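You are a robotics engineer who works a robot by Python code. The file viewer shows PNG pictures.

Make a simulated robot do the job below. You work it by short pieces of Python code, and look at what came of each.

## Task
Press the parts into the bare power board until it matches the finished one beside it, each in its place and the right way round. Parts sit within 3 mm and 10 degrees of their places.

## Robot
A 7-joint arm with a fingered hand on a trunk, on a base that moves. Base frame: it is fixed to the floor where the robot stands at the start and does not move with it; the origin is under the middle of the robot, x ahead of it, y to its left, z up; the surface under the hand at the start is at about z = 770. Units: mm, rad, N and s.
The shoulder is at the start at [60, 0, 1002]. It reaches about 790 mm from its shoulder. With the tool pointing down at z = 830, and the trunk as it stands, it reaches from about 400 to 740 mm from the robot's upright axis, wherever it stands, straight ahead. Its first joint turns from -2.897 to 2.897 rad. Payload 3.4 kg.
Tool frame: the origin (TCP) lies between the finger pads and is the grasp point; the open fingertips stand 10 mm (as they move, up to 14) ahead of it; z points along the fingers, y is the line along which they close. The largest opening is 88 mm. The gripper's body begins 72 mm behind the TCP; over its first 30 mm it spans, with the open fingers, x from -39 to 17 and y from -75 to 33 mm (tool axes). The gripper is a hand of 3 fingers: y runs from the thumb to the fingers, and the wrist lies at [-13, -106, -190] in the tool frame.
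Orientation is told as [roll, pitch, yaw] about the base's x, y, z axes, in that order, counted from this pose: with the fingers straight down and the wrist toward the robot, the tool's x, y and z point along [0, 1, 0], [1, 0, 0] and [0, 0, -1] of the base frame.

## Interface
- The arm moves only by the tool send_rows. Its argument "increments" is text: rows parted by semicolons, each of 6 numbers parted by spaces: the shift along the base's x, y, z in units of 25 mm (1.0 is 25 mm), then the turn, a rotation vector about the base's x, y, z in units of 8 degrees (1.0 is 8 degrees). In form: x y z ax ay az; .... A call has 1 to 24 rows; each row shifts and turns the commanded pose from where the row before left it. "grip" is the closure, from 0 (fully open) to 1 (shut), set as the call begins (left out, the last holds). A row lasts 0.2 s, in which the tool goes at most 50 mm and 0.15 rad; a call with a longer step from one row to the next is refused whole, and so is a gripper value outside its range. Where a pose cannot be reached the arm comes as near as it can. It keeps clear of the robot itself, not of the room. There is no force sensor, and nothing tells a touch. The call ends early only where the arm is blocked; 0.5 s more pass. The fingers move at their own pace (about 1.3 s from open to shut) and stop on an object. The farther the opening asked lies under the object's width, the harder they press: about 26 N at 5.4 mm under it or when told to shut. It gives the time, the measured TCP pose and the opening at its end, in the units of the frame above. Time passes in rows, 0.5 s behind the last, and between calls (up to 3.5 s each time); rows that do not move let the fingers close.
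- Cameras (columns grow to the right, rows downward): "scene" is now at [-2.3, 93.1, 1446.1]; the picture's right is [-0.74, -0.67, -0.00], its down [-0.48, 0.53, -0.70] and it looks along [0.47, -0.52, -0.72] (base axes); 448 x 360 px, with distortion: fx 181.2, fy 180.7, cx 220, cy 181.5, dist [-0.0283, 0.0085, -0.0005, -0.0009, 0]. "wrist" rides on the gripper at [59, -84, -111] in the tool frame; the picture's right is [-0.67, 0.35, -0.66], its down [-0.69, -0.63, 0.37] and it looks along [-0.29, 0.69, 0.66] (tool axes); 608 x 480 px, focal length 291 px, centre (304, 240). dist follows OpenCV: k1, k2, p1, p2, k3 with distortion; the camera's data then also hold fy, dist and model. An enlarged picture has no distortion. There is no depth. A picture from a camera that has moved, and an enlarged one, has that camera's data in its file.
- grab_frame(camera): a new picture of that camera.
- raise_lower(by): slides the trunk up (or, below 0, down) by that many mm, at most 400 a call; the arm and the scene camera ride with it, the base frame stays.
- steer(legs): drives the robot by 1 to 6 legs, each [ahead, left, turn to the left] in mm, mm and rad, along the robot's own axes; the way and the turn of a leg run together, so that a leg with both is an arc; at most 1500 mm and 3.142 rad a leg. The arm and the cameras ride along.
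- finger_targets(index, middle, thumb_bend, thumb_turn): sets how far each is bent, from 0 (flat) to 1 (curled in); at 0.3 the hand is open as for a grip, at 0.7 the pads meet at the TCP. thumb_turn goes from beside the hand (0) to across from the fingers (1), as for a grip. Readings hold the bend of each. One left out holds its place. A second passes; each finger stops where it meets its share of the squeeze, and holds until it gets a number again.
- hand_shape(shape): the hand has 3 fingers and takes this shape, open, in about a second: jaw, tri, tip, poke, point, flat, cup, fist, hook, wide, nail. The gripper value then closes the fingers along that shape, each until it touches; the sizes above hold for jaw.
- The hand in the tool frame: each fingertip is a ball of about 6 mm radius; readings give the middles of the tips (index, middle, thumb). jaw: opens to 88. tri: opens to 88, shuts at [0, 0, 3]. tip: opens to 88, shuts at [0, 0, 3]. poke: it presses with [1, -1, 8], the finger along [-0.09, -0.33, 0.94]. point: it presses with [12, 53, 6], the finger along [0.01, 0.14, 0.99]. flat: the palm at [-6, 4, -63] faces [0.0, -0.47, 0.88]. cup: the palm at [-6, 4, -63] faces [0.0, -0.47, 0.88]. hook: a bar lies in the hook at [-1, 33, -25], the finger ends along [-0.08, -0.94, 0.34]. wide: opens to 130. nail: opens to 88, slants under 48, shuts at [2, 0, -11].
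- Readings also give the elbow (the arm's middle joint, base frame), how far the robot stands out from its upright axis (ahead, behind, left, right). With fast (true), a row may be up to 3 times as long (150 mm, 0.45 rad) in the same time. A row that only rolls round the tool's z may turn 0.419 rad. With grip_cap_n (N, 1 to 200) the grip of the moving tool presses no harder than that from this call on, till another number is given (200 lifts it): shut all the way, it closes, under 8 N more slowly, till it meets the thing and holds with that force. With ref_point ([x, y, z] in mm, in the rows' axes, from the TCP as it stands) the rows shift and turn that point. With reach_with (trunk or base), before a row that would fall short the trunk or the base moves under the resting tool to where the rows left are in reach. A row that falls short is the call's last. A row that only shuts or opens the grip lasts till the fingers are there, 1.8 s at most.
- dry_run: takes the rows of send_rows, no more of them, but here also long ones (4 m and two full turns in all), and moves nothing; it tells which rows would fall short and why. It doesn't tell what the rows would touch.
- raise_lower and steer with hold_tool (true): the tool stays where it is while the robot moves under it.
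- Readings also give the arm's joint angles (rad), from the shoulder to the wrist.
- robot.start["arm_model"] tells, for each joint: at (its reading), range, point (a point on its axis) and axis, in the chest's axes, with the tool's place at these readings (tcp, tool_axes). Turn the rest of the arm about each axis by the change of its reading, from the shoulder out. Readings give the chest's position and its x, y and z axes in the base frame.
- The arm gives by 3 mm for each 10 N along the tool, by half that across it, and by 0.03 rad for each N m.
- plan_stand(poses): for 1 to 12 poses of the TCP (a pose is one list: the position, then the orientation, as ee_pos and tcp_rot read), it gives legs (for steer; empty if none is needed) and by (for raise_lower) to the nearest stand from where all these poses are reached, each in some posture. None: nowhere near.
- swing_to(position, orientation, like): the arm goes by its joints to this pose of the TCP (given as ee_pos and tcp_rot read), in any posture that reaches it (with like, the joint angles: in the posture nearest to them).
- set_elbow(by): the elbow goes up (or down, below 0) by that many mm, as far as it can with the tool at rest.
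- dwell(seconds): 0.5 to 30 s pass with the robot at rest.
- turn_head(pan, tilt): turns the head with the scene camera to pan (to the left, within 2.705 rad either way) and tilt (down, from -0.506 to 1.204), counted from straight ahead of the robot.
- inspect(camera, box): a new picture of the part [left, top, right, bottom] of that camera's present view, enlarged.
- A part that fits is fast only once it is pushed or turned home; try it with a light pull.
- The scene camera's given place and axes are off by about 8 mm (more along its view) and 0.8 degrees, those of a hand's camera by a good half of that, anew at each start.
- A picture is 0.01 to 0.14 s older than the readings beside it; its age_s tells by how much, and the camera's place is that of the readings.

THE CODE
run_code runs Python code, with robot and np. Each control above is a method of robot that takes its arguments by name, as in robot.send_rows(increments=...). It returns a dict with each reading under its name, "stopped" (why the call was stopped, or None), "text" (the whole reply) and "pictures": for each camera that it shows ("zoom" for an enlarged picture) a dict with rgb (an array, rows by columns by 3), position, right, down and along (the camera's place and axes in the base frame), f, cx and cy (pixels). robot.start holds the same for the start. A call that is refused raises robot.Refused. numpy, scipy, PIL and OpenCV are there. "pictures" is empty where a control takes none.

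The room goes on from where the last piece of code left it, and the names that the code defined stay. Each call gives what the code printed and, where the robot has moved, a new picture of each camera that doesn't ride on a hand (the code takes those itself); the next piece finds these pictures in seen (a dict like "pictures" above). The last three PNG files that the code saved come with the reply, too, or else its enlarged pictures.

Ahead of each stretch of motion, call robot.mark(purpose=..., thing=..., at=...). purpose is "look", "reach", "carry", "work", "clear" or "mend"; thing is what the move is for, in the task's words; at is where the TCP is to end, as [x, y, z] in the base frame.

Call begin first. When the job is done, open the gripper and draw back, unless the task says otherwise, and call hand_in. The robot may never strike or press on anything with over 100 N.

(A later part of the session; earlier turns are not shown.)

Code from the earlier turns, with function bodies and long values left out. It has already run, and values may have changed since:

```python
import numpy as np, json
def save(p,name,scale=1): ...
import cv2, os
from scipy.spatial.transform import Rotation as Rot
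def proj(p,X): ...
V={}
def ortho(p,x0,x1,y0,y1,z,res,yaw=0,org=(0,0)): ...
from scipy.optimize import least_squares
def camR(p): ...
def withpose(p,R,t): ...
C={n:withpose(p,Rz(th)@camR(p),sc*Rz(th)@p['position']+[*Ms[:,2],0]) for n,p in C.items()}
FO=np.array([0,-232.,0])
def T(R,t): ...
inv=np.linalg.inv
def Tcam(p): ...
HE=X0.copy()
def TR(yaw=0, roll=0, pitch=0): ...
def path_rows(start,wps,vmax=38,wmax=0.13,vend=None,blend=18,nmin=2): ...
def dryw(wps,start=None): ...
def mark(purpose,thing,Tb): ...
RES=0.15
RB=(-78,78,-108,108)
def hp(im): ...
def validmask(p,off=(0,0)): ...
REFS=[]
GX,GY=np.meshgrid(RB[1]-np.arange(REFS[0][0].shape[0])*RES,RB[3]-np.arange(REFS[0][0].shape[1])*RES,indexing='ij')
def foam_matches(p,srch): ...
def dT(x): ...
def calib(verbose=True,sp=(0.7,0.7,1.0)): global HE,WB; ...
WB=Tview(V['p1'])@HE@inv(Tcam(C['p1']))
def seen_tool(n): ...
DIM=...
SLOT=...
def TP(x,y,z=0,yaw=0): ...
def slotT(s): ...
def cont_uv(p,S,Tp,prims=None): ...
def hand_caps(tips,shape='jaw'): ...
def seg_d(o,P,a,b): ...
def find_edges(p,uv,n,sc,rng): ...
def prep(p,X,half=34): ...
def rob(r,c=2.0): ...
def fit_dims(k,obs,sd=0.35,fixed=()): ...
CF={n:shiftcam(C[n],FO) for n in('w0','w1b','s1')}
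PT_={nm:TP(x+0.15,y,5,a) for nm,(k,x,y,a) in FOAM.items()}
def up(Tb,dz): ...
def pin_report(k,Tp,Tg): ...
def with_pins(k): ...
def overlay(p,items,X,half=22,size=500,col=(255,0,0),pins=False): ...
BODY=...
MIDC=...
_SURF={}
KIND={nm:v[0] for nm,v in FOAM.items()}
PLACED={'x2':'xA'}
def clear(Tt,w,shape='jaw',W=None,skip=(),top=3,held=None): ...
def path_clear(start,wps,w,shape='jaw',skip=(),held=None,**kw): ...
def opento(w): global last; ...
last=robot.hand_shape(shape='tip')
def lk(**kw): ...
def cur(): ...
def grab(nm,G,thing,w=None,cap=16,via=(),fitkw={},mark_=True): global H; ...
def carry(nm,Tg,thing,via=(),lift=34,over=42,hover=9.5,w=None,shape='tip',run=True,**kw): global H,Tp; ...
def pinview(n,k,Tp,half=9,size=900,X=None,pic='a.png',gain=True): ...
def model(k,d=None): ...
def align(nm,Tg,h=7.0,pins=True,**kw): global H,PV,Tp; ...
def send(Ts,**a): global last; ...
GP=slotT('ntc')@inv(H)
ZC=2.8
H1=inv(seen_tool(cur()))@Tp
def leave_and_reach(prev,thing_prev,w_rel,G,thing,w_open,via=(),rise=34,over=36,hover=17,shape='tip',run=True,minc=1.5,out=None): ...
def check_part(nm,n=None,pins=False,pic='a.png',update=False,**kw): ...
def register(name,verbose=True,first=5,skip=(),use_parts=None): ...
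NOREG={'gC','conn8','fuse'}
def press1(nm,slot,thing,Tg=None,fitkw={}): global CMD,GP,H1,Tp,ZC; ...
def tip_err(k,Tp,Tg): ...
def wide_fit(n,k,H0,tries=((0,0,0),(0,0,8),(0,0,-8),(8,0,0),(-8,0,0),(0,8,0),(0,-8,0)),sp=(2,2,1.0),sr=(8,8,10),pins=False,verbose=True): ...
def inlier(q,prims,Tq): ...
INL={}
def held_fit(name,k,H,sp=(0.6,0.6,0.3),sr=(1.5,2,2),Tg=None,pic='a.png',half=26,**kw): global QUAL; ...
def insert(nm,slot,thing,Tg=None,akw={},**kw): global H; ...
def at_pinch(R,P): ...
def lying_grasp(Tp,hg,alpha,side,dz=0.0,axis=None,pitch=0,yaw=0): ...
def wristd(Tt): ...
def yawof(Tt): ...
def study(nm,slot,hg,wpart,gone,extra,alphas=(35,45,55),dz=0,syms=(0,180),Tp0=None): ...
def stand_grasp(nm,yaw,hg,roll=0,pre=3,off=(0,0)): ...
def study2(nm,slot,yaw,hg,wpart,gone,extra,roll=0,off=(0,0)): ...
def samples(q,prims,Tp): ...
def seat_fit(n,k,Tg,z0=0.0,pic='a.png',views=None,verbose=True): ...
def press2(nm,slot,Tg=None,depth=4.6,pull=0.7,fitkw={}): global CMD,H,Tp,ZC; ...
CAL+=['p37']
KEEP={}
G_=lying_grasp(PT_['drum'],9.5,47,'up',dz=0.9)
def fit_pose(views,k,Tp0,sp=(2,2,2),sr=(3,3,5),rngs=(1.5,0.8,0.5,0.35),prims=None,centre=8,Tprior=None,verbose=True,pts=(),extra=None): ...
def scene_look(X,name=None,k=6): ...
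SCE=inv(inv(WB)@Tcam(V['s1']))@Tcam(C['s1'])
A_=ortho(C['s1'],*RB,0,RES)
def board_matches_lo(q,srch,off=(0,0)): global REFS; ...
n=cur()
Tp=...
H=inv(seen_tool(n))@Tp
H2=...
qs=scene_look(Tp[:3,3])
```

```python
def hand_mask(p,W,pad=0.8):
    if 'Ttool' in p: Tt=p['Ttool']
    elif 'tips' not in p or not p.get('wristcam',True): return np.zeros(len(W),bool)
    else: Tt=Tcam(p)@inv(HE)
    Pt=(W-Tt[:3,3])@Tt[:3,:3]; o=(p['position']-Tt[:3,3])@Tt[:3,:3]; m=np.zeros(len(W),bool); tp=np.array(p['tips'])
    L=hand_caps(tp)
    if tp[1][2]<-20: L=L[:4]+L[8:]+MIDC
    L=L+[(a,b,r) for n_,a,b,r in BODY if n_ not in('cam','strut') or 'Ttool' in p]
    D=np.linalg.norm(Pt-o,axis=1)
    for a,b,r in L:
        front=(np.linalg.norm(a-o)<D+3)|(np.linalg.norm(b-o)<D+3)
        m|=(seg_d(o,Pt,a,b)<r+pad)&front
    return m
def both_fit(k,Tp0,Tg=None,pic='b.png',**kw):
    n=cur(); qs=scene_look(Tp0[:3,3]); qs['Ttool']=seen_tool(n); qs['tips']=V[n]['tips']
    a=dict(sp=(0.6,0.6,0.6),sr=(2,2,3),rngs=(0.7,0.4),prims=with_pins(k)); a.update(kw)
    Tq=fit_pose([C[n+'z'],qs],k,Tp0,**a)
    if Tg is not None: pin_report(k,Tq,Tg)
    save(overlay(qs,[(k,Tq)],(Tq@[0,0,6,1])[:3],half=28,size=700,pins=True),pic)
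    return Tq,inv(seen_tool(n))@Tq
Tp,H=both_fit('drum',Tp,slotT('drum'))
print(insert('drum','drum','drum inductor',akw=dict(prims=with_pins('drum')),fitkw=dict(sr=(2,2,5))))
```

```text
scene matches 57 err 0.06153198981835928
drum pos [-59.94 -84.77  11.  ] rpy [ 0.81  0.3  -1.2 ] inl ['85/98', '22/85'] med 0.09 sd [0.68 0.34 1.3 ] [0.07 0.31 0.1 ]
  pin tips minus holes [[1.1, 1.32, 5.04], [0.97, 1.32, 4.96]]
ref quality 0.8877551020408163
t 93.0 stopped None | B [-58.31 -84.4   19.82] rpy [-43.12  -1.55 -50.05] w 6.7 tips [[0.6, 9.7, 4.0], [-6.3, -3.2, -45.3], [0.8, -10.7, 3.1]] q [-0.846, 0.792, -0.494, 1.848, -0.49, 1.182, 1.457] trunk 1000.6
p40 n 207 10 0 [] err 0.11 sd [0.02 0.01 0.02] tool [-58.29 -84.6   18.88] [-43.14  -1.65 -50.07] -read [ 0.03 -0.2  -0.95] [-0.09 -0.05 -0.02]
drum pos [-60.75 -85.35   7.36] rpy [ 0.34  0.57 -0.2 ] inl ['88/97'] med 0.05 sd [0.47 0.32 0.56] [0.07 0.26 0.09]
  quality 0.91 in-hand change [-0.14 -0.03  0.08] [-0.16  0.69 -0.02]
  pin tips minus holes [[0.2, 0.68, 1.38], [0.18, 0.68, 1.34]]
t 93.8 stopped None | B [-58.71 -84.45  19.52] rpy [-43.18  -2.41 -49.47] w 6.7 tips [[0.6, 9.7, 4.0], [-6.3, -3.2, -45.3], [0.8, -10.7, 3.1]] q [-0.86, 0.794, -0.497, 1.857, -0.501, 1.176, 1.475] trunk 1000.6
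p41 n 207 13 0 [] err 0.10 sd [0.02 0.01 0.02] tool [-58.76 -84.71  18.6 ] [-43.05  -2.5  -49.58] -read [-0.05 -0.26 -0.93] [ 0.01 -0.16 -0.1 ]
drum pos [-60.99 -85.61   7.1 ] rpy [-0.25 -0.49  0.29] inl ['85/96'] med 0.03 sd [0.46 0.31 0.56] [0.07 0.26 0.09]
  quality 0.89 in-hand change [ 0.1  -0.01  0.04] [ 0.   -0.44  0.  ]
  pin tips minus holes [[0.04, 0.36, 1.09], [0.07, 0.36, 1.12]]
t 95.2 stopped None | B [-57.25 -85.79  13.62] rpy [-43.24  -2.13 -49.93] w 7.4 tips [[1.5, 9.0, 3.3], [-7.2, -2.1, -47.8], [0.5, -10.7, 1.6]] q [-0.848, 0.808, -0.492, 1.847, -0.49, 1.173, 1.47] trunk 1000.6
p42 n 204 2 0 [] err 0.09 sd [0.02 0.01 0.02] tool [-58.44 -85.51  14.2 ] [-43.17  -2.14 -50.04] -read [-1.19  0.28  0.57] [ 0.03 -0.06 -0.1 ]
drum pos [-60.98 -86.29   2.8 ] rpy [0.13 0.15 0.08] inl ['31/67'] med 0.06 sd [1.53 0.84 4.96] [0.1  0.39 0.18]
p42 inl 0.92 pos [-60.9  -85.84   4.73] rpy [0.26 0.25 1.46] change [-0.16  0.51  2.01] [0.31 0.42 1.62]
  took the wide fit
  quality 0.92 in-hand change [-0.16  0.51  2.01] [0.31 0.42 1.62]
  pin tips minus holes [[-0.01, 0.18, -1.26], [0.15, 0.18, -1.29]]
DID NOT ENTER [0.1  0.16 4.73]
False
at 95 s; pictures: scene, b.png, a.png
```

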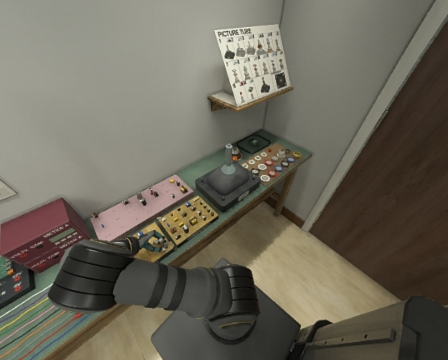

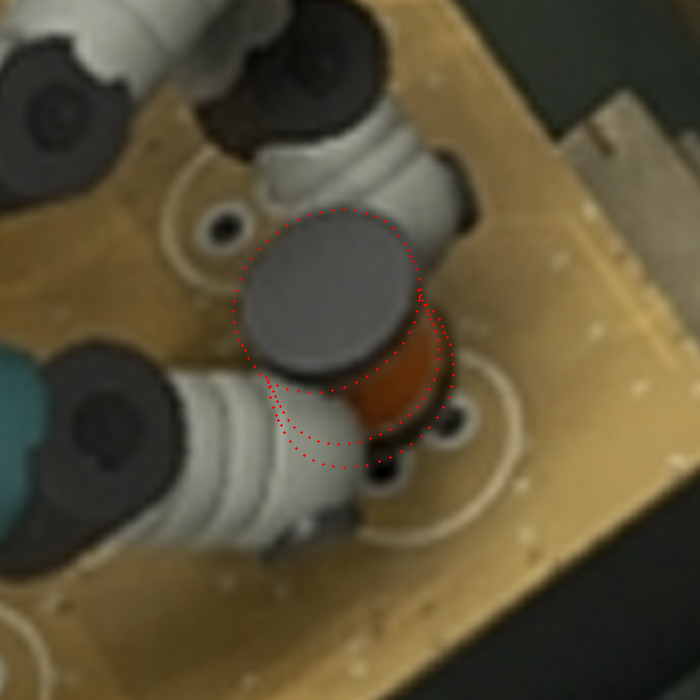

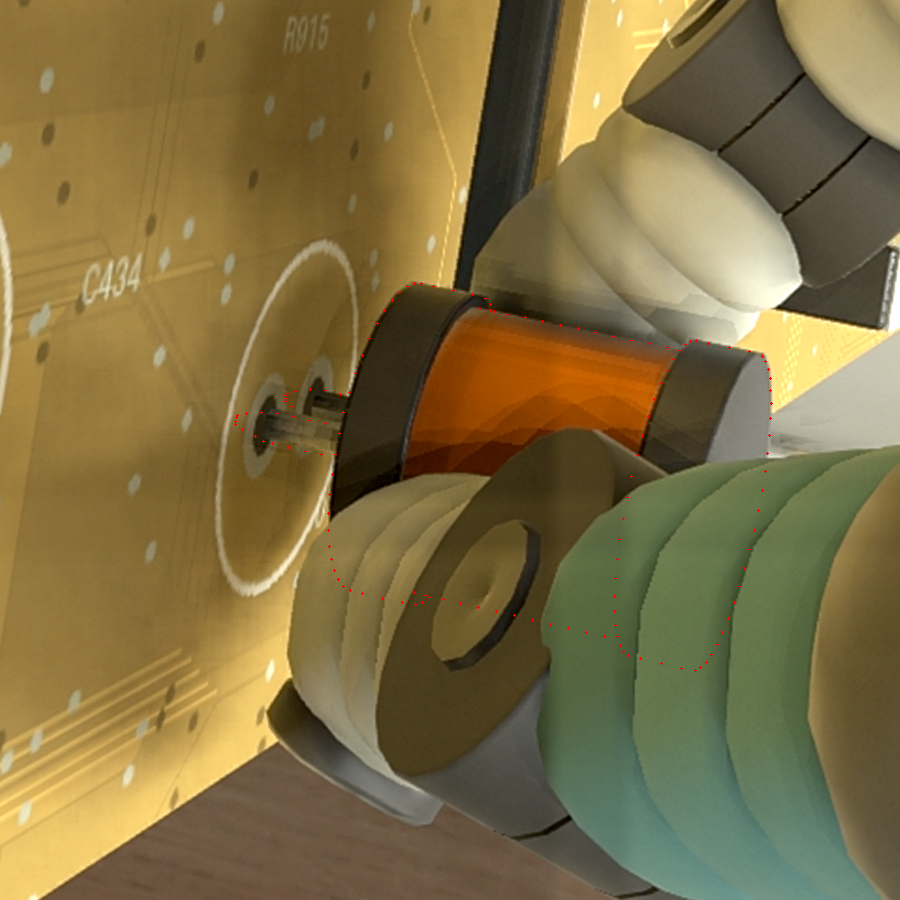

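```python
print(clear(up(GP,-5),14,'tip',skip=('drum','board')))
print(press2('drum','drum',depth=6.5,pull=1.2))
```

```text
[(6.6, 'gA', 'iprox'), (10.4, 'xA', 'cam'), (18.3, 'conn8', 'idist')]
t 97.3 stopped None | B [-59.35 -85.02  10.92] rpy [-43.29  -2.13 -50.1 ] w 8.6 tips [[0.5, 10.4, 2.9], [-7.0, -1.2, -49.6], [1.9, -11.9, 1.4]] q [-0.846, 0.813, -0.49, 1.848, -0.49, 1.168, 1.473] trunk 1000.5
p43 n 190 3 0 [] err 0.08 sd [0.02 0.01 0.02] tool [-58.9  -85.7   11.55] [-43.15  -2.05 -50.  ] -read [ 0.45 -0.67  0.62] [ 0.15 -0.06  0.11]
SEAT drum [ 0.04 -0.01  0.59] [ 0.66  0.27 -0.04] quality 0.89
hand below command 1.13
True
at 97 s; pictures: scene, a.png
```

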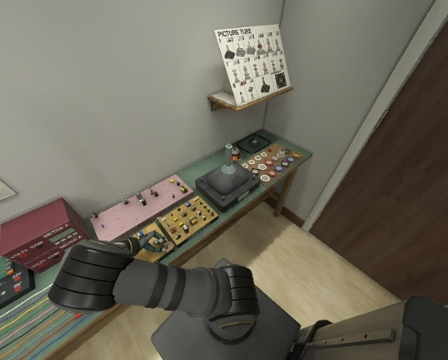

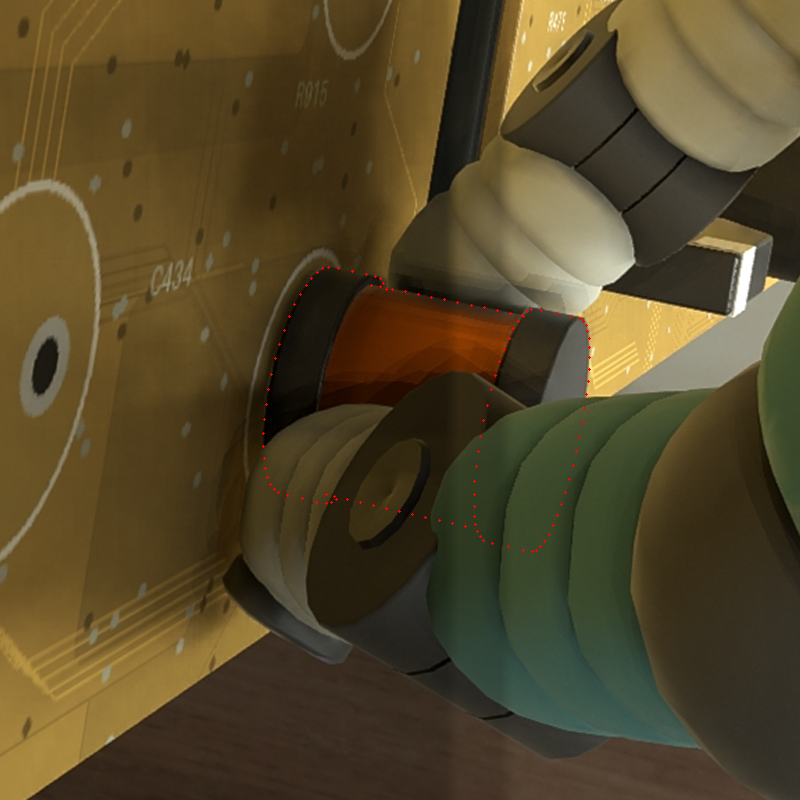

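```python
HT={k:max(pr['v'][:,2].max()+pr['rf'] for pr in model(k) if 'v' in pr) for k in DIM}
def top_press(nm,slot,thing,w_rel,yaw,over=4.6,off=(0,0),htop=None,rise=26,run=True,Tg=None):
    global CMD,Tp
    k=KIND[nm]; Tg=slotT(slot) if Tg is None else Tg; S_=CMD; h=HT[k] if htop is None else htop
    R=TR(yaw); c=(Tg@[off[0],off[1],h,1])[:3]; G=T(R,c-R@np.array([0.4,-0.9,9.0]))
    first=up(S_,rise); wps=[first,up(G,13),up(G,5)]
    pc=path_clear(up(S_,6),wps,w_rel,'tip',skip=(nm,),blend=8); print(clear(seen_tool(cur()),w_rel,'tip',skip=(nm,'board')),pc,clear(up(G,-2),0,'tip',skip=(nm,)),dryw(wps+[up(G,-over)],start=S_))
    if not run: return
    mark('clear',thing,first); opento(w_rel); mark('reach',thing+' (top)',G)
    Ts=path_rows(S_,wps,blend=8); j=next(i for i,t in enumerate(Ts) if t[2,3]-S_[2,3]>min(rise-6,20))
    send(Ts[:j+1]); send(Ts[j:],grip=1.0,grip_cap_n=5); n=lk(k=2)
    S_=seen_tool(n); Tq,ql=seat_fit(n,k,Tg,pic='b.png')
    mark('work',thing,G); send([S_,up(G,2),up(G,-0.5),up(G,-2.5),up(G,-over),up(G,-over)]); CMD=up(G,-over); n=lk(k=2)
    Tp,ql=seat_fit(n,k,Tg); print('hand above command',(seen_tool(n)-CMD)[:3,3].round(2))
    if abs((inv(Tg)@Tp)[2,3])<0.45 and slot: PLACED[slot]=nm; PT_[nm]=Tg.copy()
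top_press('drum','drum','drum inductor',23,-55)
```

```text
[(10.6, 'gA', 'iprox'), (15.3, 'xA', 'cam'), (19.3, 'conn8', 'itip')] [(12.8, 'board', 'tdist'), (19.1, 'gA', 'imid'), (25.7, 'xA', 'cam'), (26.2, 'fin', 'itip')] [(13.3, 'board', 'tdist'), (26.9, 'F_bridge', 'imid'), (29.4, 'fin', 'imid')] every row is in reach
t 99.0 stopped None | B [-58.85 -84.97  11.02] rpy [-43.06  -2.13 -50.05] w 21.3 tips [[-0.2, 17.3, 3.3], [-6.1, -3.2, -39.8], [1.1, -18.2, 2.5]] q [-0.846, 0.815, -0.49, 1.847, -0.49, 1.168, 1.473] trunk 1000.6
t 100.0 stopped None | B [-59.51 -85.45  37.72] rpy [-39.8   -2.01 -50.45] w 21.3 tips [[-0.2, 17.3, 3.3], [-6.1, -3.2, -39.8], [1.1, -18.2, 2.5]] q [-0.876, 0.7, -0.525, 1.908, -0.51, 1.168, 1.485] trunk 1000.5
t 102.0 stopped None | B [-61.88 -86.73  30.12] rpy [ -0.03  -0.12 -55.15] w 0.0 tips [[0.6, 3.3, 3.8], [-6.5, -2.8, -43.2], [-1.1, -4.9, 4.4]] q [-1.112, 0.326, -0.789, 2.419, -0.841, 0.562, 2.18] trunk 1000.6
p44 n 300 40 0 [] err 0.06 sd [0.04 0.03 0.03] tool [-62.12 -87.19  29.02] [  0.02   0.02 -55.14] -read [-0.25 -0.46 -1.1 ] [0.15 0.04 0.  ]
SEAT drum [-0.14 -0.05  1.32] [ 0.2  -0.26  0.14] quality 0.94
t 103.7 stopped None | B [-58.78 -87.38  24.72] rpy [  0.08  -0.12 -55.15] w 0.0 tips [[1.9, 1.7, 3.9], [-6.9, -3.4, -42.7], [-2.6, -6.3, 3.5]] q [-1.098, 0.358, -0.78, 2.407, -0.833, 0.541, 2.18] trunk 1001.4
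p45 n 298 39 0 [] err 0.06 sd [0.04 0.03 0.03] tool [-59.4  -87.49  24.58] [  0.1   -0.04 -55.21] -read [-0.62 -0.12 -0.14] [ 0.08  0.03 -0.06]
SEAT drum [-0.03 -0.01  0.42] [ 0.   -0.15 -0.02] quality 1.00
hand above command [ 1.41 -0.53  4.29]
at 104 s; pictures: scene, b.png, a.png
```

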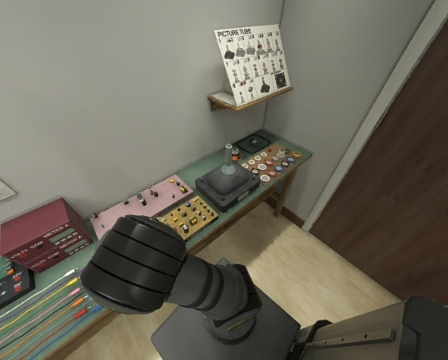

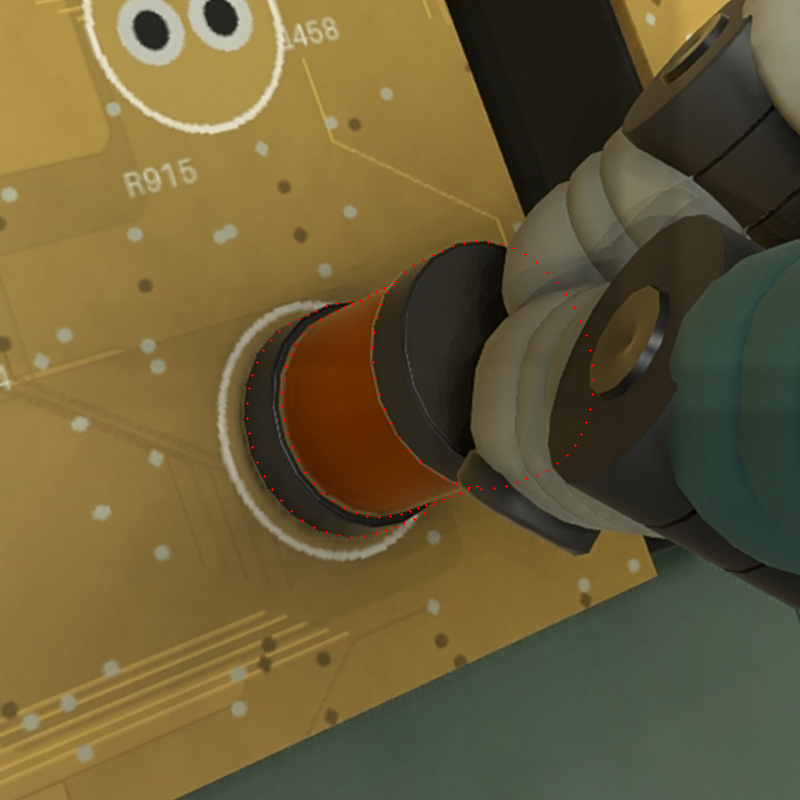

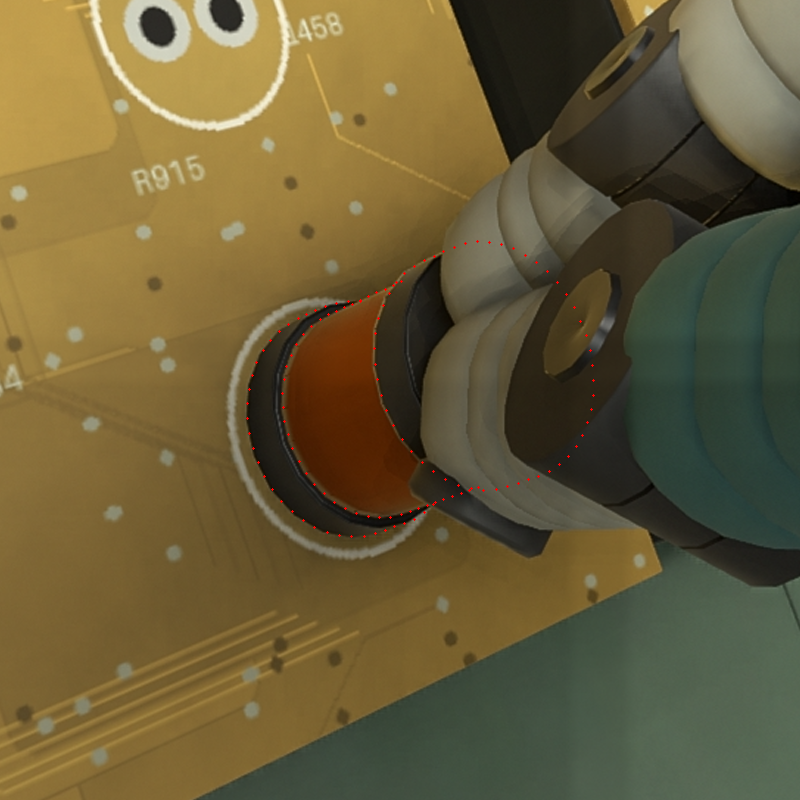

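```python
def visible(n,X):
    p=C[n]
    if 'rgb' not in p: return False
    X=np.array(X,float); z=(X-p['position'])@p['along']
    if z<30: return False
    uv=proj(p,X)
    return 40<uv[0]<p['rgb'].shape[1]-40 and 40<uv[1]<p['rgb'].shape[0]-40 and not hand_mask(p,X[None],pad=4)[0]
for slot in PLACED:
    k=SLOT[slot][0]; X=[*SLOT[slot][1:],HT[k]*0.8]
    vs=[n for n in C if n[0]=='p' and n[-1]!='z' and int(n[1:])>=30 and visible(n,X)]
    print(slot,vs)
    for n in vs[-1:]+vs[:1]: print('  ',n,end=' '); seat_fit(n,k,slotT(slot),views=[C[n]],pic=None)
qs=scene_look([30,30,0]); save(qs,'a.png',2)
for slot in ('x2','ntc','conn2','relay'): seat_fit(None,SLOT[slot][0],slotT(slot),views=[qs],pic=None)
print(DIM['drum'])
```

```text
x2 []
ntc []
conn2 []
relay ['p31', 'p32', 'p33', 'p34', 'p35', 'p36']
   p36 SEAT relay [-0.03  0.13  0.11] [-0.13  0.02  0.01] quality 1.00
   p31 SEAT relay [-0.04  0.09  0.5 ] [-0.23  0.05  0.11] quality 0.99
g2 ['p39', 'p40', 'p41', 'p42', 'p43', 'p44', 'p45']
   p45 SEAT g [ 0.1   0.05 -0.42] [-0.87  0.32  0.89] quality 0.90
   p39 SEAT g [ 0.06  0.01 -0.04] [-1.14 -0.03  0.02] quality 0.78
drum ['p33', 'p34', 'p35', 'p36']
   p36 SEAT drum [ 0.02 -0.01 -0.83] [0.11 0.04 0.01] quality 0.16
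   p33 SEAT drum [-0.18  0.12 -0.01] [-0.49 -0.48  0.09] quality 0.19
scene matches 0 err None
SEAT x [ 0.   -0.   -0.02] [ 0.01  0.   -0.02] quality 0.02
SEAT ntc [0. 0. 0.] [0. 0. 0.] quality 0.00
SEAT conn2 [-0.  0.  0.] [-0.   -0.    0.02] quality 0.00
SEAT relay [0. 0. 0.] [0. 0. 0.] quality 0.00
[np.float64(6.948842528479274), np.float64(15.886648088559328), np.float64(6.396463110516399), np.float64(2.97976654119744)]
at 104 s; pictures: a.png
```

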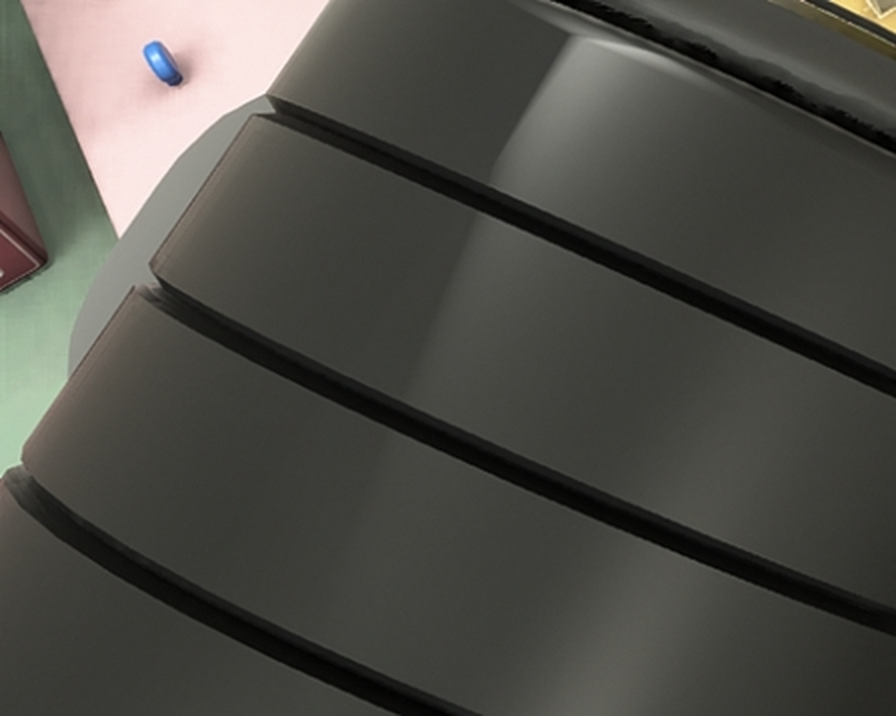

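```python
PLACED['drum']='drum'; PT_['drum']=slotT('drum'); PC=np.array([0.4,-1.0,2.7])
def reach(G,thing,w_open,via=(),rise=30,over=32,hover=16,run=True,minc=1.5,skip=(),start=None,wfrom=0):
    S_=CMD if start is None else start; wps=([up(S_,rise)] if rise else [])+list(via)+[up(G,over),up(G,hover)]
    pc=path_clear(up(S_,8) if rise else S_,wps,w_open,'tip',skip=skip,blend=18); dr=dryw(wps,start=S_); print('path',pc,dr)
    if not run or pc[0][0]<minc or 'every row' not in dr: print('NOT RUN'); return
    mark('reach',thing,G); Ts=path_rows(S_,wps,blend=18); j=next(i for i,t in enumerate(Ts) if np.linalg.norm(t[:3,3]-S_[:3,3])>12)
    send(Ts[:j+1])
    for i in range(j,len(Ts)-1,24): send(Ts[i:i+25],grip=float(1-w_open/88))
    return lk(close=False)
G_=stand_grasp('trafo',0,21,pre=2)
n=reach(G_,'transformer on the foam',45,via=[T(TR(-30),[40,-170,85])],skip=('drum',))
if n:
    check_part('trafo',pic='c.png'); NOREG.add('trafo')
    qs=scene_look([0,20,0]); save(qs,'a.png',2)
    for slot in ('x2','ntc','conn2','relay','g2','drum'): seat_fit(None,SLOT[slot][0],slotT(slot),views=[qs],pic=None)
```

```text
path [(7.5, 'trafo', 'tdist'), (16.4, 'bA', 'itip'), (22.4, 'board', 'tdist'), (22.5, 'F_bridge', 'itip')] every row is in reach
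t 104.8 stopped None | B [-50.49 -95.69  54.02] rpy [ -0.04  -0.01 -52.62] w 0.0 tips [[1.7, 2.0, 3.3], [-7.3, -3.1, -40.5], [-1.1, -6.4, 4.0]] q [-1.1, 0.218, -0.831, 2.407, -0.89, 0.614, 2.08] trunk 1001.3
t 108.1 stopped None | B [ 141.24 -303.64   44.86] rpy [ 0.01 -1.8  -1.17] w 43.5 tips [[-0.4, 28.2, 3.3], [-7.3, -3.1, -40.5], [0.0, -28.9, 2.0]] q [0.991, 0.768, 0.583, 1.62, -0.295, 0.237, -0.271] trunk 999.6
p46 n 0 15 7 [] err 0.25 sd [0.09 0.12 0.07] tool [ 142.34 -302.95   45.31] [-0.02 -1.85 -1.21] -read [1.1  0.69 0.45] [-0.03 -0.05 -0.04]
trafo pos [ 140.56 -302.21    4.56] rpy [-2.33  0.15 90.79] inl ['182/260'] med 0.09 sd [0.46 0.22 0.21] [0.07 0.12 0.22]
scene matches 230 err 0.05662741592920616
SEAT x [ 0.02 -0.11 -0.23] [0.31 0.06 0.57] quality 0.64
SEAT ntc [-0.02  0.18 -0.17] [-0.41 -0.07 -0.36] quality 1.00
SEAT conn2 [-0.09  0.34  0.25] [-0.99 -0.41  0.73] quality 0.72
SEAT relay [-0.01  0.06  0.03] [-0.46 -0.21  0.04] quality 0.98
SEAT g [ 0.02  0.26 -0.29] [-1.4   0.09  0.17] quality 0.63
SEAT drum [-0.01 -0.11  0.01] [ 0.4   0.   -0.01] quality 0.74
at 108 s; pictures: scene, c.png, a.png
```

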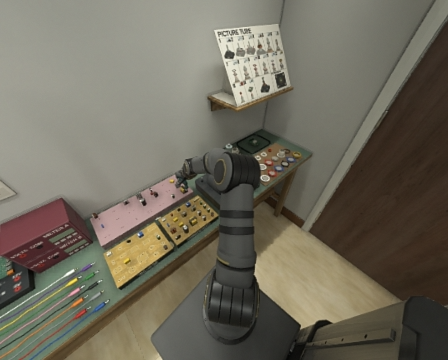

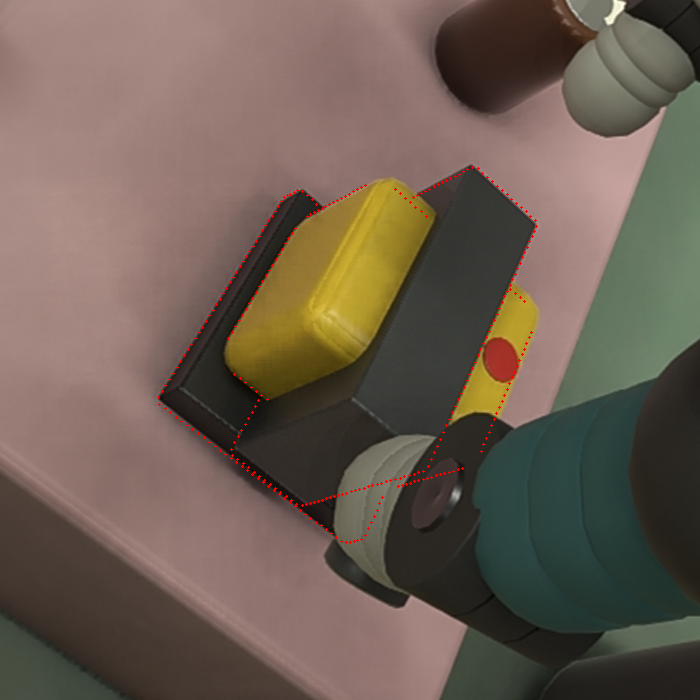

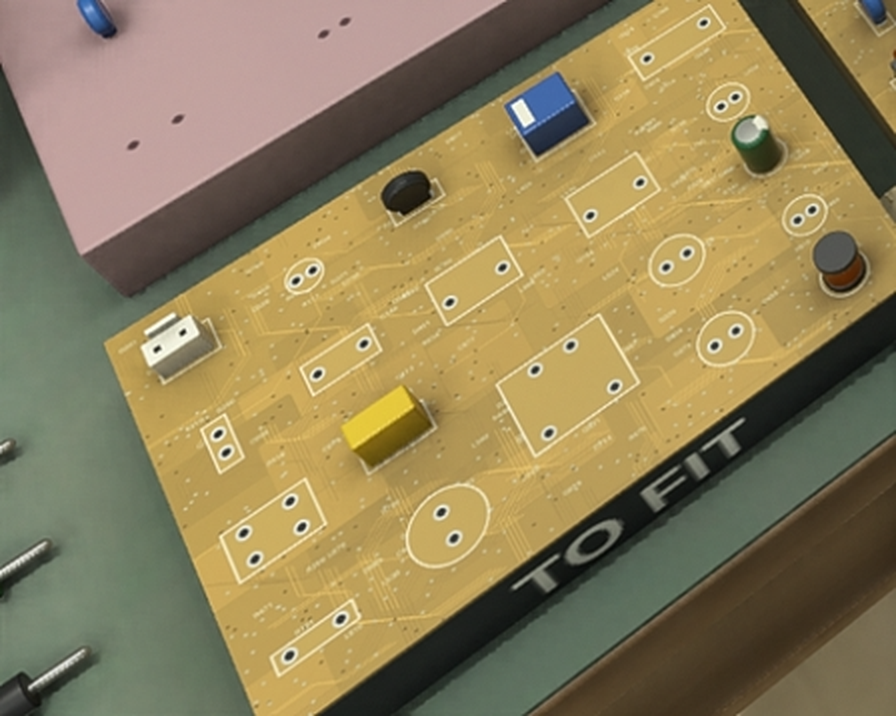

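```python
Tt_=TP(140.1,-302,5,90)
DIM['trafo']=[14,15,3.7,5.1,16.2,27.2,13,10.9,23.7]
for _ in range(2): DIM['trafo']=fit_dims('trafo',[(C[cur()],Tt_),(KEEP['p37'],Tt_),(C['w0'],Tt_),(CF['w1b'],slotT('trafo'))],sd=0.4)
_SURF.pop('trafo',None); HT['trafo']=DIM['trafo'][5]
check_part('trafo',pic='c.png')
grab('trafo',G_,'transformer on the foam',cap=10)
H2=carry('trafo',slotT('trafo'),'transformer',sr=(3,4,4),lift=40,over=44,via=[T(TR(-45),[50,-150,85])])
```

```text
trafo [13.84 14.88  3.05  5.38 16.34 26.92 12.81 10.85 24.83] was [14.  15.   3.7  5.1 16.2 27.2 13.  10.9 23.7]
trafo [13.84 14.87  2.99  5.38 16.34 26.91 12.79 10.84 24.89] was [13.84 14.88  3.05  5.38 16.34 26.92 12.81 10.85 24.83]
trafo pos [ 140.15 -301.99    4.9 ] rpy [-0.29 -0.18 90.09] inl ['237/262'] med 0.01 sd [0.42 0.19 0.19] [0.06 0.09 0.15]
t 109.1 stopped None | B [ 139.75 -301.99   27.26] rpy [ 0.01 -1.8  -1.17] w 43.5 tips [[-0.4, 28.2, 3.3], [-7.3, -3.1, -40.5], [0.0, -28.9, 2.0]] q [0.976, 0.798, 0.56, 1.63, -0.304, 0.194, -0.269] trunk 999.6
t 110.5 stopped None | B [ 139.65 -302.01   26.86] rpy [ 0.01 -1.8  -1.17] w 27.9 tips [[-0.4, 18.7, 2.8], [-6.7, -3.1, -44.7], [-0.2, -20.9, 1.9]] q [0.976, 0.799, 0.559, 1.63, -0.304, 0.194, -0.269] trunk 999.6
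p47 n 0 15 6 [] err 0.23 sd [0.07 0.11 0.07] tool [ 140.49 -301.81   27.42] [-0.01 -1.84 -1.2 ] -read [0.84 0.19 0.56] [-0.02 -0.05 -0.03]
trafo pos [ 139.61 -301.51    5.06] rpy [-0.56 -0.7  90.32] inl ['186/210'] med 0.02 sd [0.6  0.22 0.28] [0.06 0.11 0.13]
  part in tool [ 0.28 -1.6  22.32] u [-0.01  0.02 -1.  ] y [-0.03 -1.   -0.02]
clear [(3.5, 'board', 'held'), (6.8, 'foam', 'held'), (20.0, 'xA', 'tdist'), (20.6, 'bA', 'idist')]
every row is in reach
t 115.1 stopped None | B [-35.5   -1.86  34.44] rpy [ -0.72  -1.54 -91.01] w 27.9 tips [[-0.4, 18.7, 2.8], [-6.9, -2.0, -48.7], [-0.2, -20.9, 1.9]] q [-1.166, 0.785, -0.819, 1.817, -0.017, 1.127, 2.121] trunk 1001.2
p48 n 433 33 0 [] err 0.10 sd [0.03 0.02 0.02] tool [-36.13  -1.68  33.32] [ -0.71  -1.73 -91.14] -read [-0.62  0.18 -1.13] [-0.19 -0.01 -0.13]
trafo pos [-35.73  -0.66  10.61] rpy [-0.49 -0.16  0.18] inl ['192/219'] med 0.04 sd [0.69 0.26 0.33] [0.07 0.12 0.15]
  quality 0.86 in-hand change [ 0.37  0.09 -0.35] [-0.06 -0.15 -0.19]
  pin tips minus holes [[-0.73, 0.32, 4.59], [-0.69, 0.32, 4.69], [-0.74, 0.25, 4.49], [-0.68, 0.25, 4.67]]
at 115 s; pictures: scene, c.png, b.png, a.png
```

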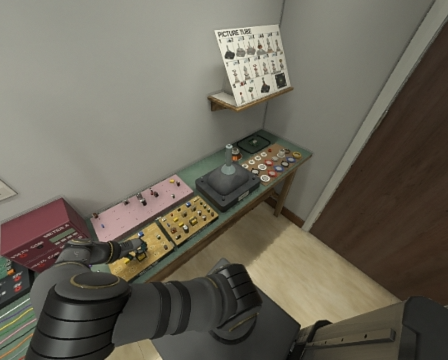

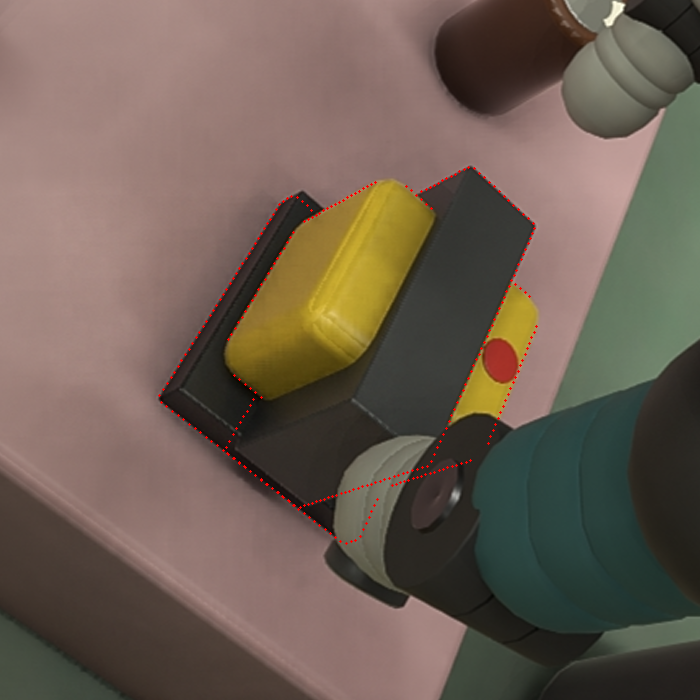

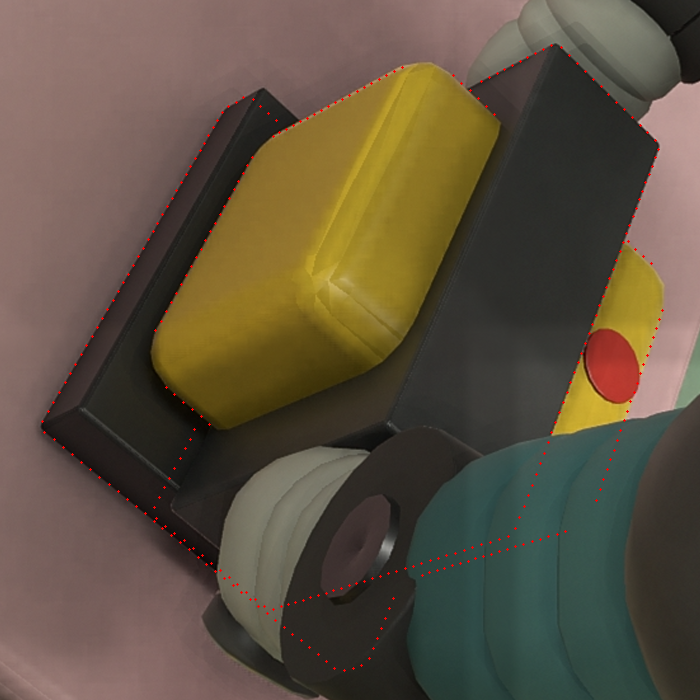

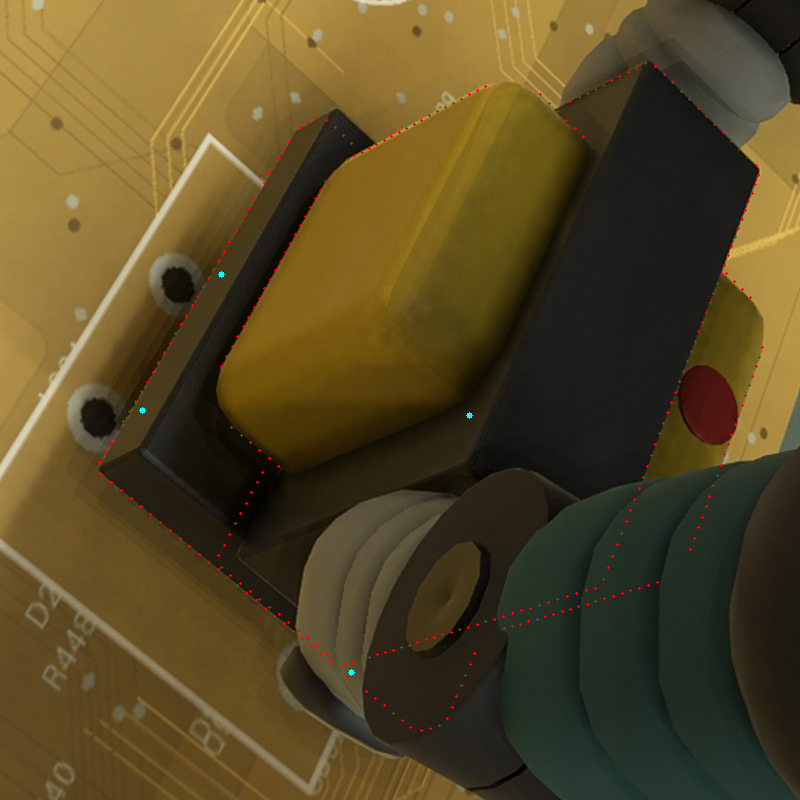

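```python
DIM['trafo'][2]=4.0
H=H2
print(insert('trafo','trafo','transformer',depth=5.2,pull=0.5))
```

```text
ref quality 0.6990740740740741
t 116.1 stopped None | B [-34.87  -2.99  30.54] rpy [ -0.72  -1.08 -91.7 ] w 27.9 tips [[-0.4, 18.7, 2.8], [-6.9, -2.0, -48.7], [-0.2, -20.9, 1.9]] q [-1.154, 0.789, -0.813, 1.817, -0.007, 1.115, 2.119] trunk 1001.2
p49 n 418 28 0 [] err 0.10 sd [0.03 0.02 0.02] tool [-35.19  -2.95  30.04] [ -0.74  -1.11 -91.62] -read [-0.32  0.04 -0.5 ] [-0.03  0.02  0.08]
trafo pos [-34.77  -1.71   7.33] rpy [ 0.11 -0.11 -0.32] inl ['158/218'] med 0.04 sd [0.46 0.23 0.26] [0.06 0.1  0.12]
  quality 0.72 in-hand change [ 0.01 -0.03 -0.01] [-0.02  0.03 -0.01]
  pin tips minus holes [[0.27, -0.76, 1.37], [0.2, -0.76, 1.34], [0.3, -0.64, 1.33], [0.17, -0.64, 1.29]]
t 116.9 stopped None | B [-33.85  -3.08  29.94] rpy [ -0.78  -0.91 -91.18] w 27.9 tips [[-0.4, 18.7, 2.8], [-6.9, -2.0, -48.7], [-0.2, -20.9, 1.9]] q [-1.154, 0.791, -0.812, 1.817, -0.009, 1.112, 2.115] trunk 1001.2
p50 n 415 26 0 [] err 0.09 sd [0.03 0.02 0.02] tool [-34.74  -2.87  29.29] [ -0.73  -1.11 -91.35] -read [-0.88  0.21 -0.66] [-0.21 -0.05 -0.16]
trafo pos [-34.32  -1.63   6.58] rpy [ 0.12 -0.1  -0.05] inl ['158/218'] med 0.04 sd [0.46 0.23 0.26] [0.06 0.1  0.12]
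  quality 0.71 in-hand change [-0.    0.    0.01] [ 0.01  0.02 -0.  ]
  pin tips minus holes [[0.69, -0.62, 0.61], [0.68, -0.62, 0.59], [0.7, -0.61, 0.59], [0.68, -0.61, 0.54]]
t 117.7 stopped None | B [-33.97  -2.08  29.35] rpy [ -0.95  -1.54 -91.13] w 27.9 tips [[-0.4, 18.7, 2.8], [-6.9, -2.0, -48.7], [-0.2, -20.9, 1.9]] q [-1.155, 0.794, -0.81, 1.812, -0.01, 1.121, 2.115] trunk 1001.2
p51 n 420 28 0 [] err 0.10 sd [0.03 0.02 0.02] tool [-35.27  -1.65  29.45] [ -0.95  -1.5  -91.12] -read [-1.3   0.43  0.11] [0.04 0.   0.01]
trafo pos [-34.96  -0.57   6.73] rpy [-0.33  0.12  0.22] inl ['160/218'] med 0.04 sd [0.46 0.23 0.26] [0.06 0.1  0.12]
  quality 0.74 in-hand change [-0.   -0.02 -0.01] [-0.06 -0.01  0.04]
  pin tips minus holes [[0.01, 0.43, 0.68], [0.05, 0.43, 0.74], [-0.01, 0.35, 0.69], [0.07, 0.35, 0.82]]
t 119.0 stopped None | B [-36.2   -1.94  25.54] rpy [ -1.01  -1.08 -91.41] w 27.9 tips [[-0.4, 18.7, 2.8], [-6.9, -2.0, -48.7], [-0.2, -20.9, 1.9]] q [-1.147, 0.801, -0.803, 1.815, 0.0, 1.108, 2.117] trunk 1001.2
p52 n 404 15 0 [] err 0.07 sd [0.04 0.02 0.02] tool [-35.94  -2.45  24.68] [ -1.01  -1.07 -91.54] -read [ 0.26 -0.51 -0.86] [ 0.01 -0.   -0.12]
trafo pos [-35.19  -1.4    2.01] rpy [-1.12 -0.79  0.16] inl ['163/220'] med 0.05 sd [0.58 0.29 0.32] [0.08 0.13 0.17]
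  quality 0.71 in-hand change [ 0.45 -0.2   0.04] [-1.22 -0.96  0.35]
  pin tips minus holes [[-0.12, -0.49, -3.95], [-0.09, -0.49, -3.72], [-0.13, -0.55, -4.36], [-0.08, -0.55, -3.93]]
t 120.7 stopped None | B [-35.26  -3.04  23.04] rpy [ -1.07  -1.14 -91.53] w 28.0 tips [[1.5, 18.9, 2.7], [-6.9, -2.0, -48.7], [1.6, -20.8, 2.0]] q [-1.145, 0.806, -0.799, 1.812, 0.003, 1.107, 2.119] trunk 1001.1
p53 n 399 12 0 [] err 0.07 sd [0.04 0.02 0.02] tool [-35.62  -2.22  22.68] [ -1.03  -1.08 -91.52] -read [-0.36  0.82 -0.36] [ 0.05 -0.04  0.01]
SEAT trafo [0.14 0.05 0.14] [-0.2  -0.21 -0.25] quality 0.94
hand below command 0.53
True
at 121 s; pictures: scene, a.png
```

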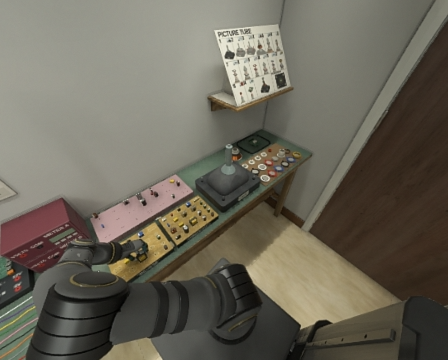

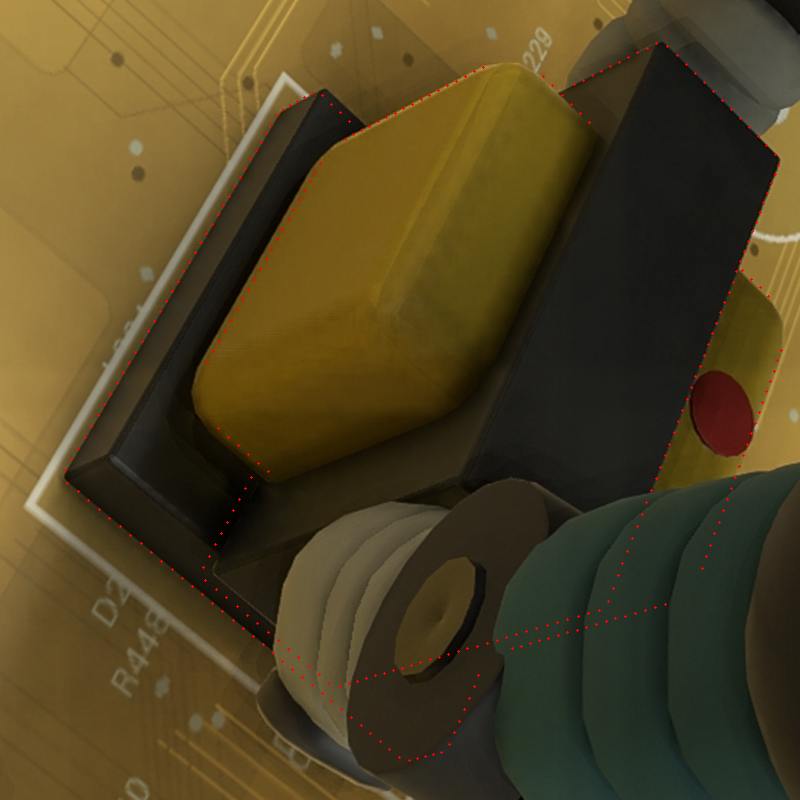

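```python
def press1(nm,slot,thing,Tg=None,fitkw={},zc=1.6,gain=0.6):
    global Tp,H1,CMD,GP,ZC
    k=KIND[nm]; Tg=slotT(slot) if Tg is None else Tg; S_=seen_tool(cur()); h0=(inv(Tg)@S_@H)[2,3]
    GP=Tg@inv(H); GP[:2,3]=S_[:2,3]+gain*(GP[:2,3]-S_[:2,3]); mark('work',thing,GP); ZC=zc; z0=max(6.7,h0-1.2)
    send([S_]+[up(GP,z) for z in np.linspace(z0,ZC,4 if z0<7.5 else 5)]); n=lk(k=2); CMD=up(GP,ZC)
    a=dict(sp=(0.4,0.4,1.5),sr=(2,2,2)); a.update(fitkw)
    Tp,H1=held_fit(n,k,H,Tg=Tg,pic=None,**a); e=inv(Tg)@Tp
    if e[2,3]>4.9 or np.abs(e[:2,3]).max()>1.2:
        print('DID NOT ENTER',e[:3,3]); pinview(n,k,Tp,X=(Tp@[0,0,3,1])[:3],half=20); return False
    return True
def insert(nm,slot,thing,Tg=None,akw={},zc=1.6,fitkw={},tol=0.85,**kw):
    global H
    Tg=slotT(slot) if Tg is None else Tg; k=KIND[nm]
    n=cur(); INL[k]=min(0.95,inlier(prep(C[n+'z'],(seen_tool(n)@H@[0,0,8,1])[:3]),akw.get('prims') or model(k),seen_tool(n)@H)); print('ref quality',INL[k])
    for i in range(3):
        Ho=H; H=align(nm,Tg,h=7.3 if i==0 else 7.0,**akw); d=inv(Ho)@H
        if QUAL<0.8: print('POOR FIT'); return False
        if tip_err(k,Tp,Tg)<tol and np.linalg.norm(Rot.from_matrix(d[:3,:3]).as_rotvec(degrees=True))<3: break
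    else: print('NOT ALIGNED'); return False
    kw.setdefault('pull',0.5)
    return press1(nm,slot,thing,Tg,fitkw,zc) and press2(nm,slot,Tg,**kw)
G_=stand_grasp('gB',-88,14.5)
n=leave_and_reach('trafo','transformer',42,G_,'second green capacitor on the foam',23,hover=15,rise=36,over=34,via=[T(TR(-90),[60,-130,72])])
if n:
    check_part('gB',pic='c.png'); NOREG.add('gB')
    grab('gB',G_,'second green capacitor on the foam',cap=8,fitkw=dict(sr=(2,2,6)))
    S_=seen_tool(cur())
    carry('gB',slotT('g3'),'second green capacitor',lift=36,over=44,via=[T(TR(0),[60,-170,75])],run=False)
```

```text
release [(13.2, 'xA', 'tdist'), (42.6, 'bench', 'tdist'), (48.0, 'drum', 'imid')] path [(15.2, 'gB', 'tdist'), (17.6, 'xA', 'tdist'), (21.2, 'foam', 'tdist'), (22.9, 'board', 'tdist')] every row is in reach
t 122.1 stopped None | B [-34.45  -2.24  24.24] rpy [ -1.07  -1.14 -91.53] w 41.0 tips [[0.0, 27.2, 3.2], [-7.0, -4.6, -41.2], [-0.6, -26.8, 3.2]] q [-1.143, 0.806, -0.801, 1.812, 0.002, 1.108, 2.117] trunk 1001.2
t 123.1 stopped None | B [-30.3  -10.42  59.15] rpy [ -1.07  -1.02 -91.53] w 41.4 tips [[0.0, 27.2, 3.2], [-6.9, -4.0, -40.2], [-0.2, -27.4, 3.6]] q [-1.164, 0.721, -0.853, 1.815, -0.045, 1.171, 2.087] trunk 1001.2
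t 125.5 stopped None | B [ 140.05 -241.67   37.37] rpy [ -0.04  -2.86 -89.92] w 22.0 tips [[2.0, 16.6, 2.9], [-7.0, -3.7, -39.5], [0.7, -18.2, 3.1]] q [-0.358, 1.068, -0.794, 1.269, -0.024, 0.981, 1.597] trunk 1001.2
p54 n 0 45 10 [] err 0.11 sd [0.06 0.09 0.06] tool [ 139.49 -241.1    37.14] [ -0.03  -2.84 -89.93] -read [-0.56  0.57 -0.23] [ 0.01 -0.01 -0.01]
g pos [ 140.15 -239.92    4.88] rpy [  0.07   0.09 179.32] inl ['72/113'] med 0.08 sd [0.68 0.57 0.84] [0.17 0.24 0.27]
t 126.7 stopped None | B [ 141.35 -241.51   21.47] rpy [ -0.04  -2.86 -89.92] w 22.0 tips [[2.0, 16.6, 2.9], [-7.0, -3.7, -39.5], [0.7, -18.2, 3.1]] q [-0.351, 1.1, -0.784, 1.26, -0.017, 0.96, 1.614] trunk 1001.2
t 128.0 stopped None | B [ 141.2  -241.13   20.97] rpy [ -0.04  -2.86 -89.92] w 10.5 tips [[1.2, 9.2, 2.9], [-7.1, -3.0, -43.2], [0.2, -10.4, 2.6]] q [-0.351, 1.101, -0.784, 1.262, -0.017, 0.96, 1.614] trunk 1001.2
p55 n 0 44 9 [] err 0.10 sd [0.06 0.07 0.05] tool [ 140.06 -240.67   21.73] [  0.01  -2.86 -89.94] -read [-1.14  0.45  0.76] [-0.   -0.05 -0.02]
g pos [ 139.87 -240.5     5.11] rpy [ -1.44   1.83 179.53] inl ['63/88'] med 0.05 sd [0.98 0.61 5.85] [0.16 0.23 0.18]
  part in tool [-0.2 -1.  16.6] u [-0.03  0.07 -1.  ] y [-0.01  1.    0.07]
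clear [(4.9, 'board', 'held'), (8.1, 'foam', 'held'), (13.9, 'drum', 'held'), (15.6, 'gA', 'held')]
every row is in reach
NOT RUN
at 128 s; pictures: scene, c.png, b.png
```

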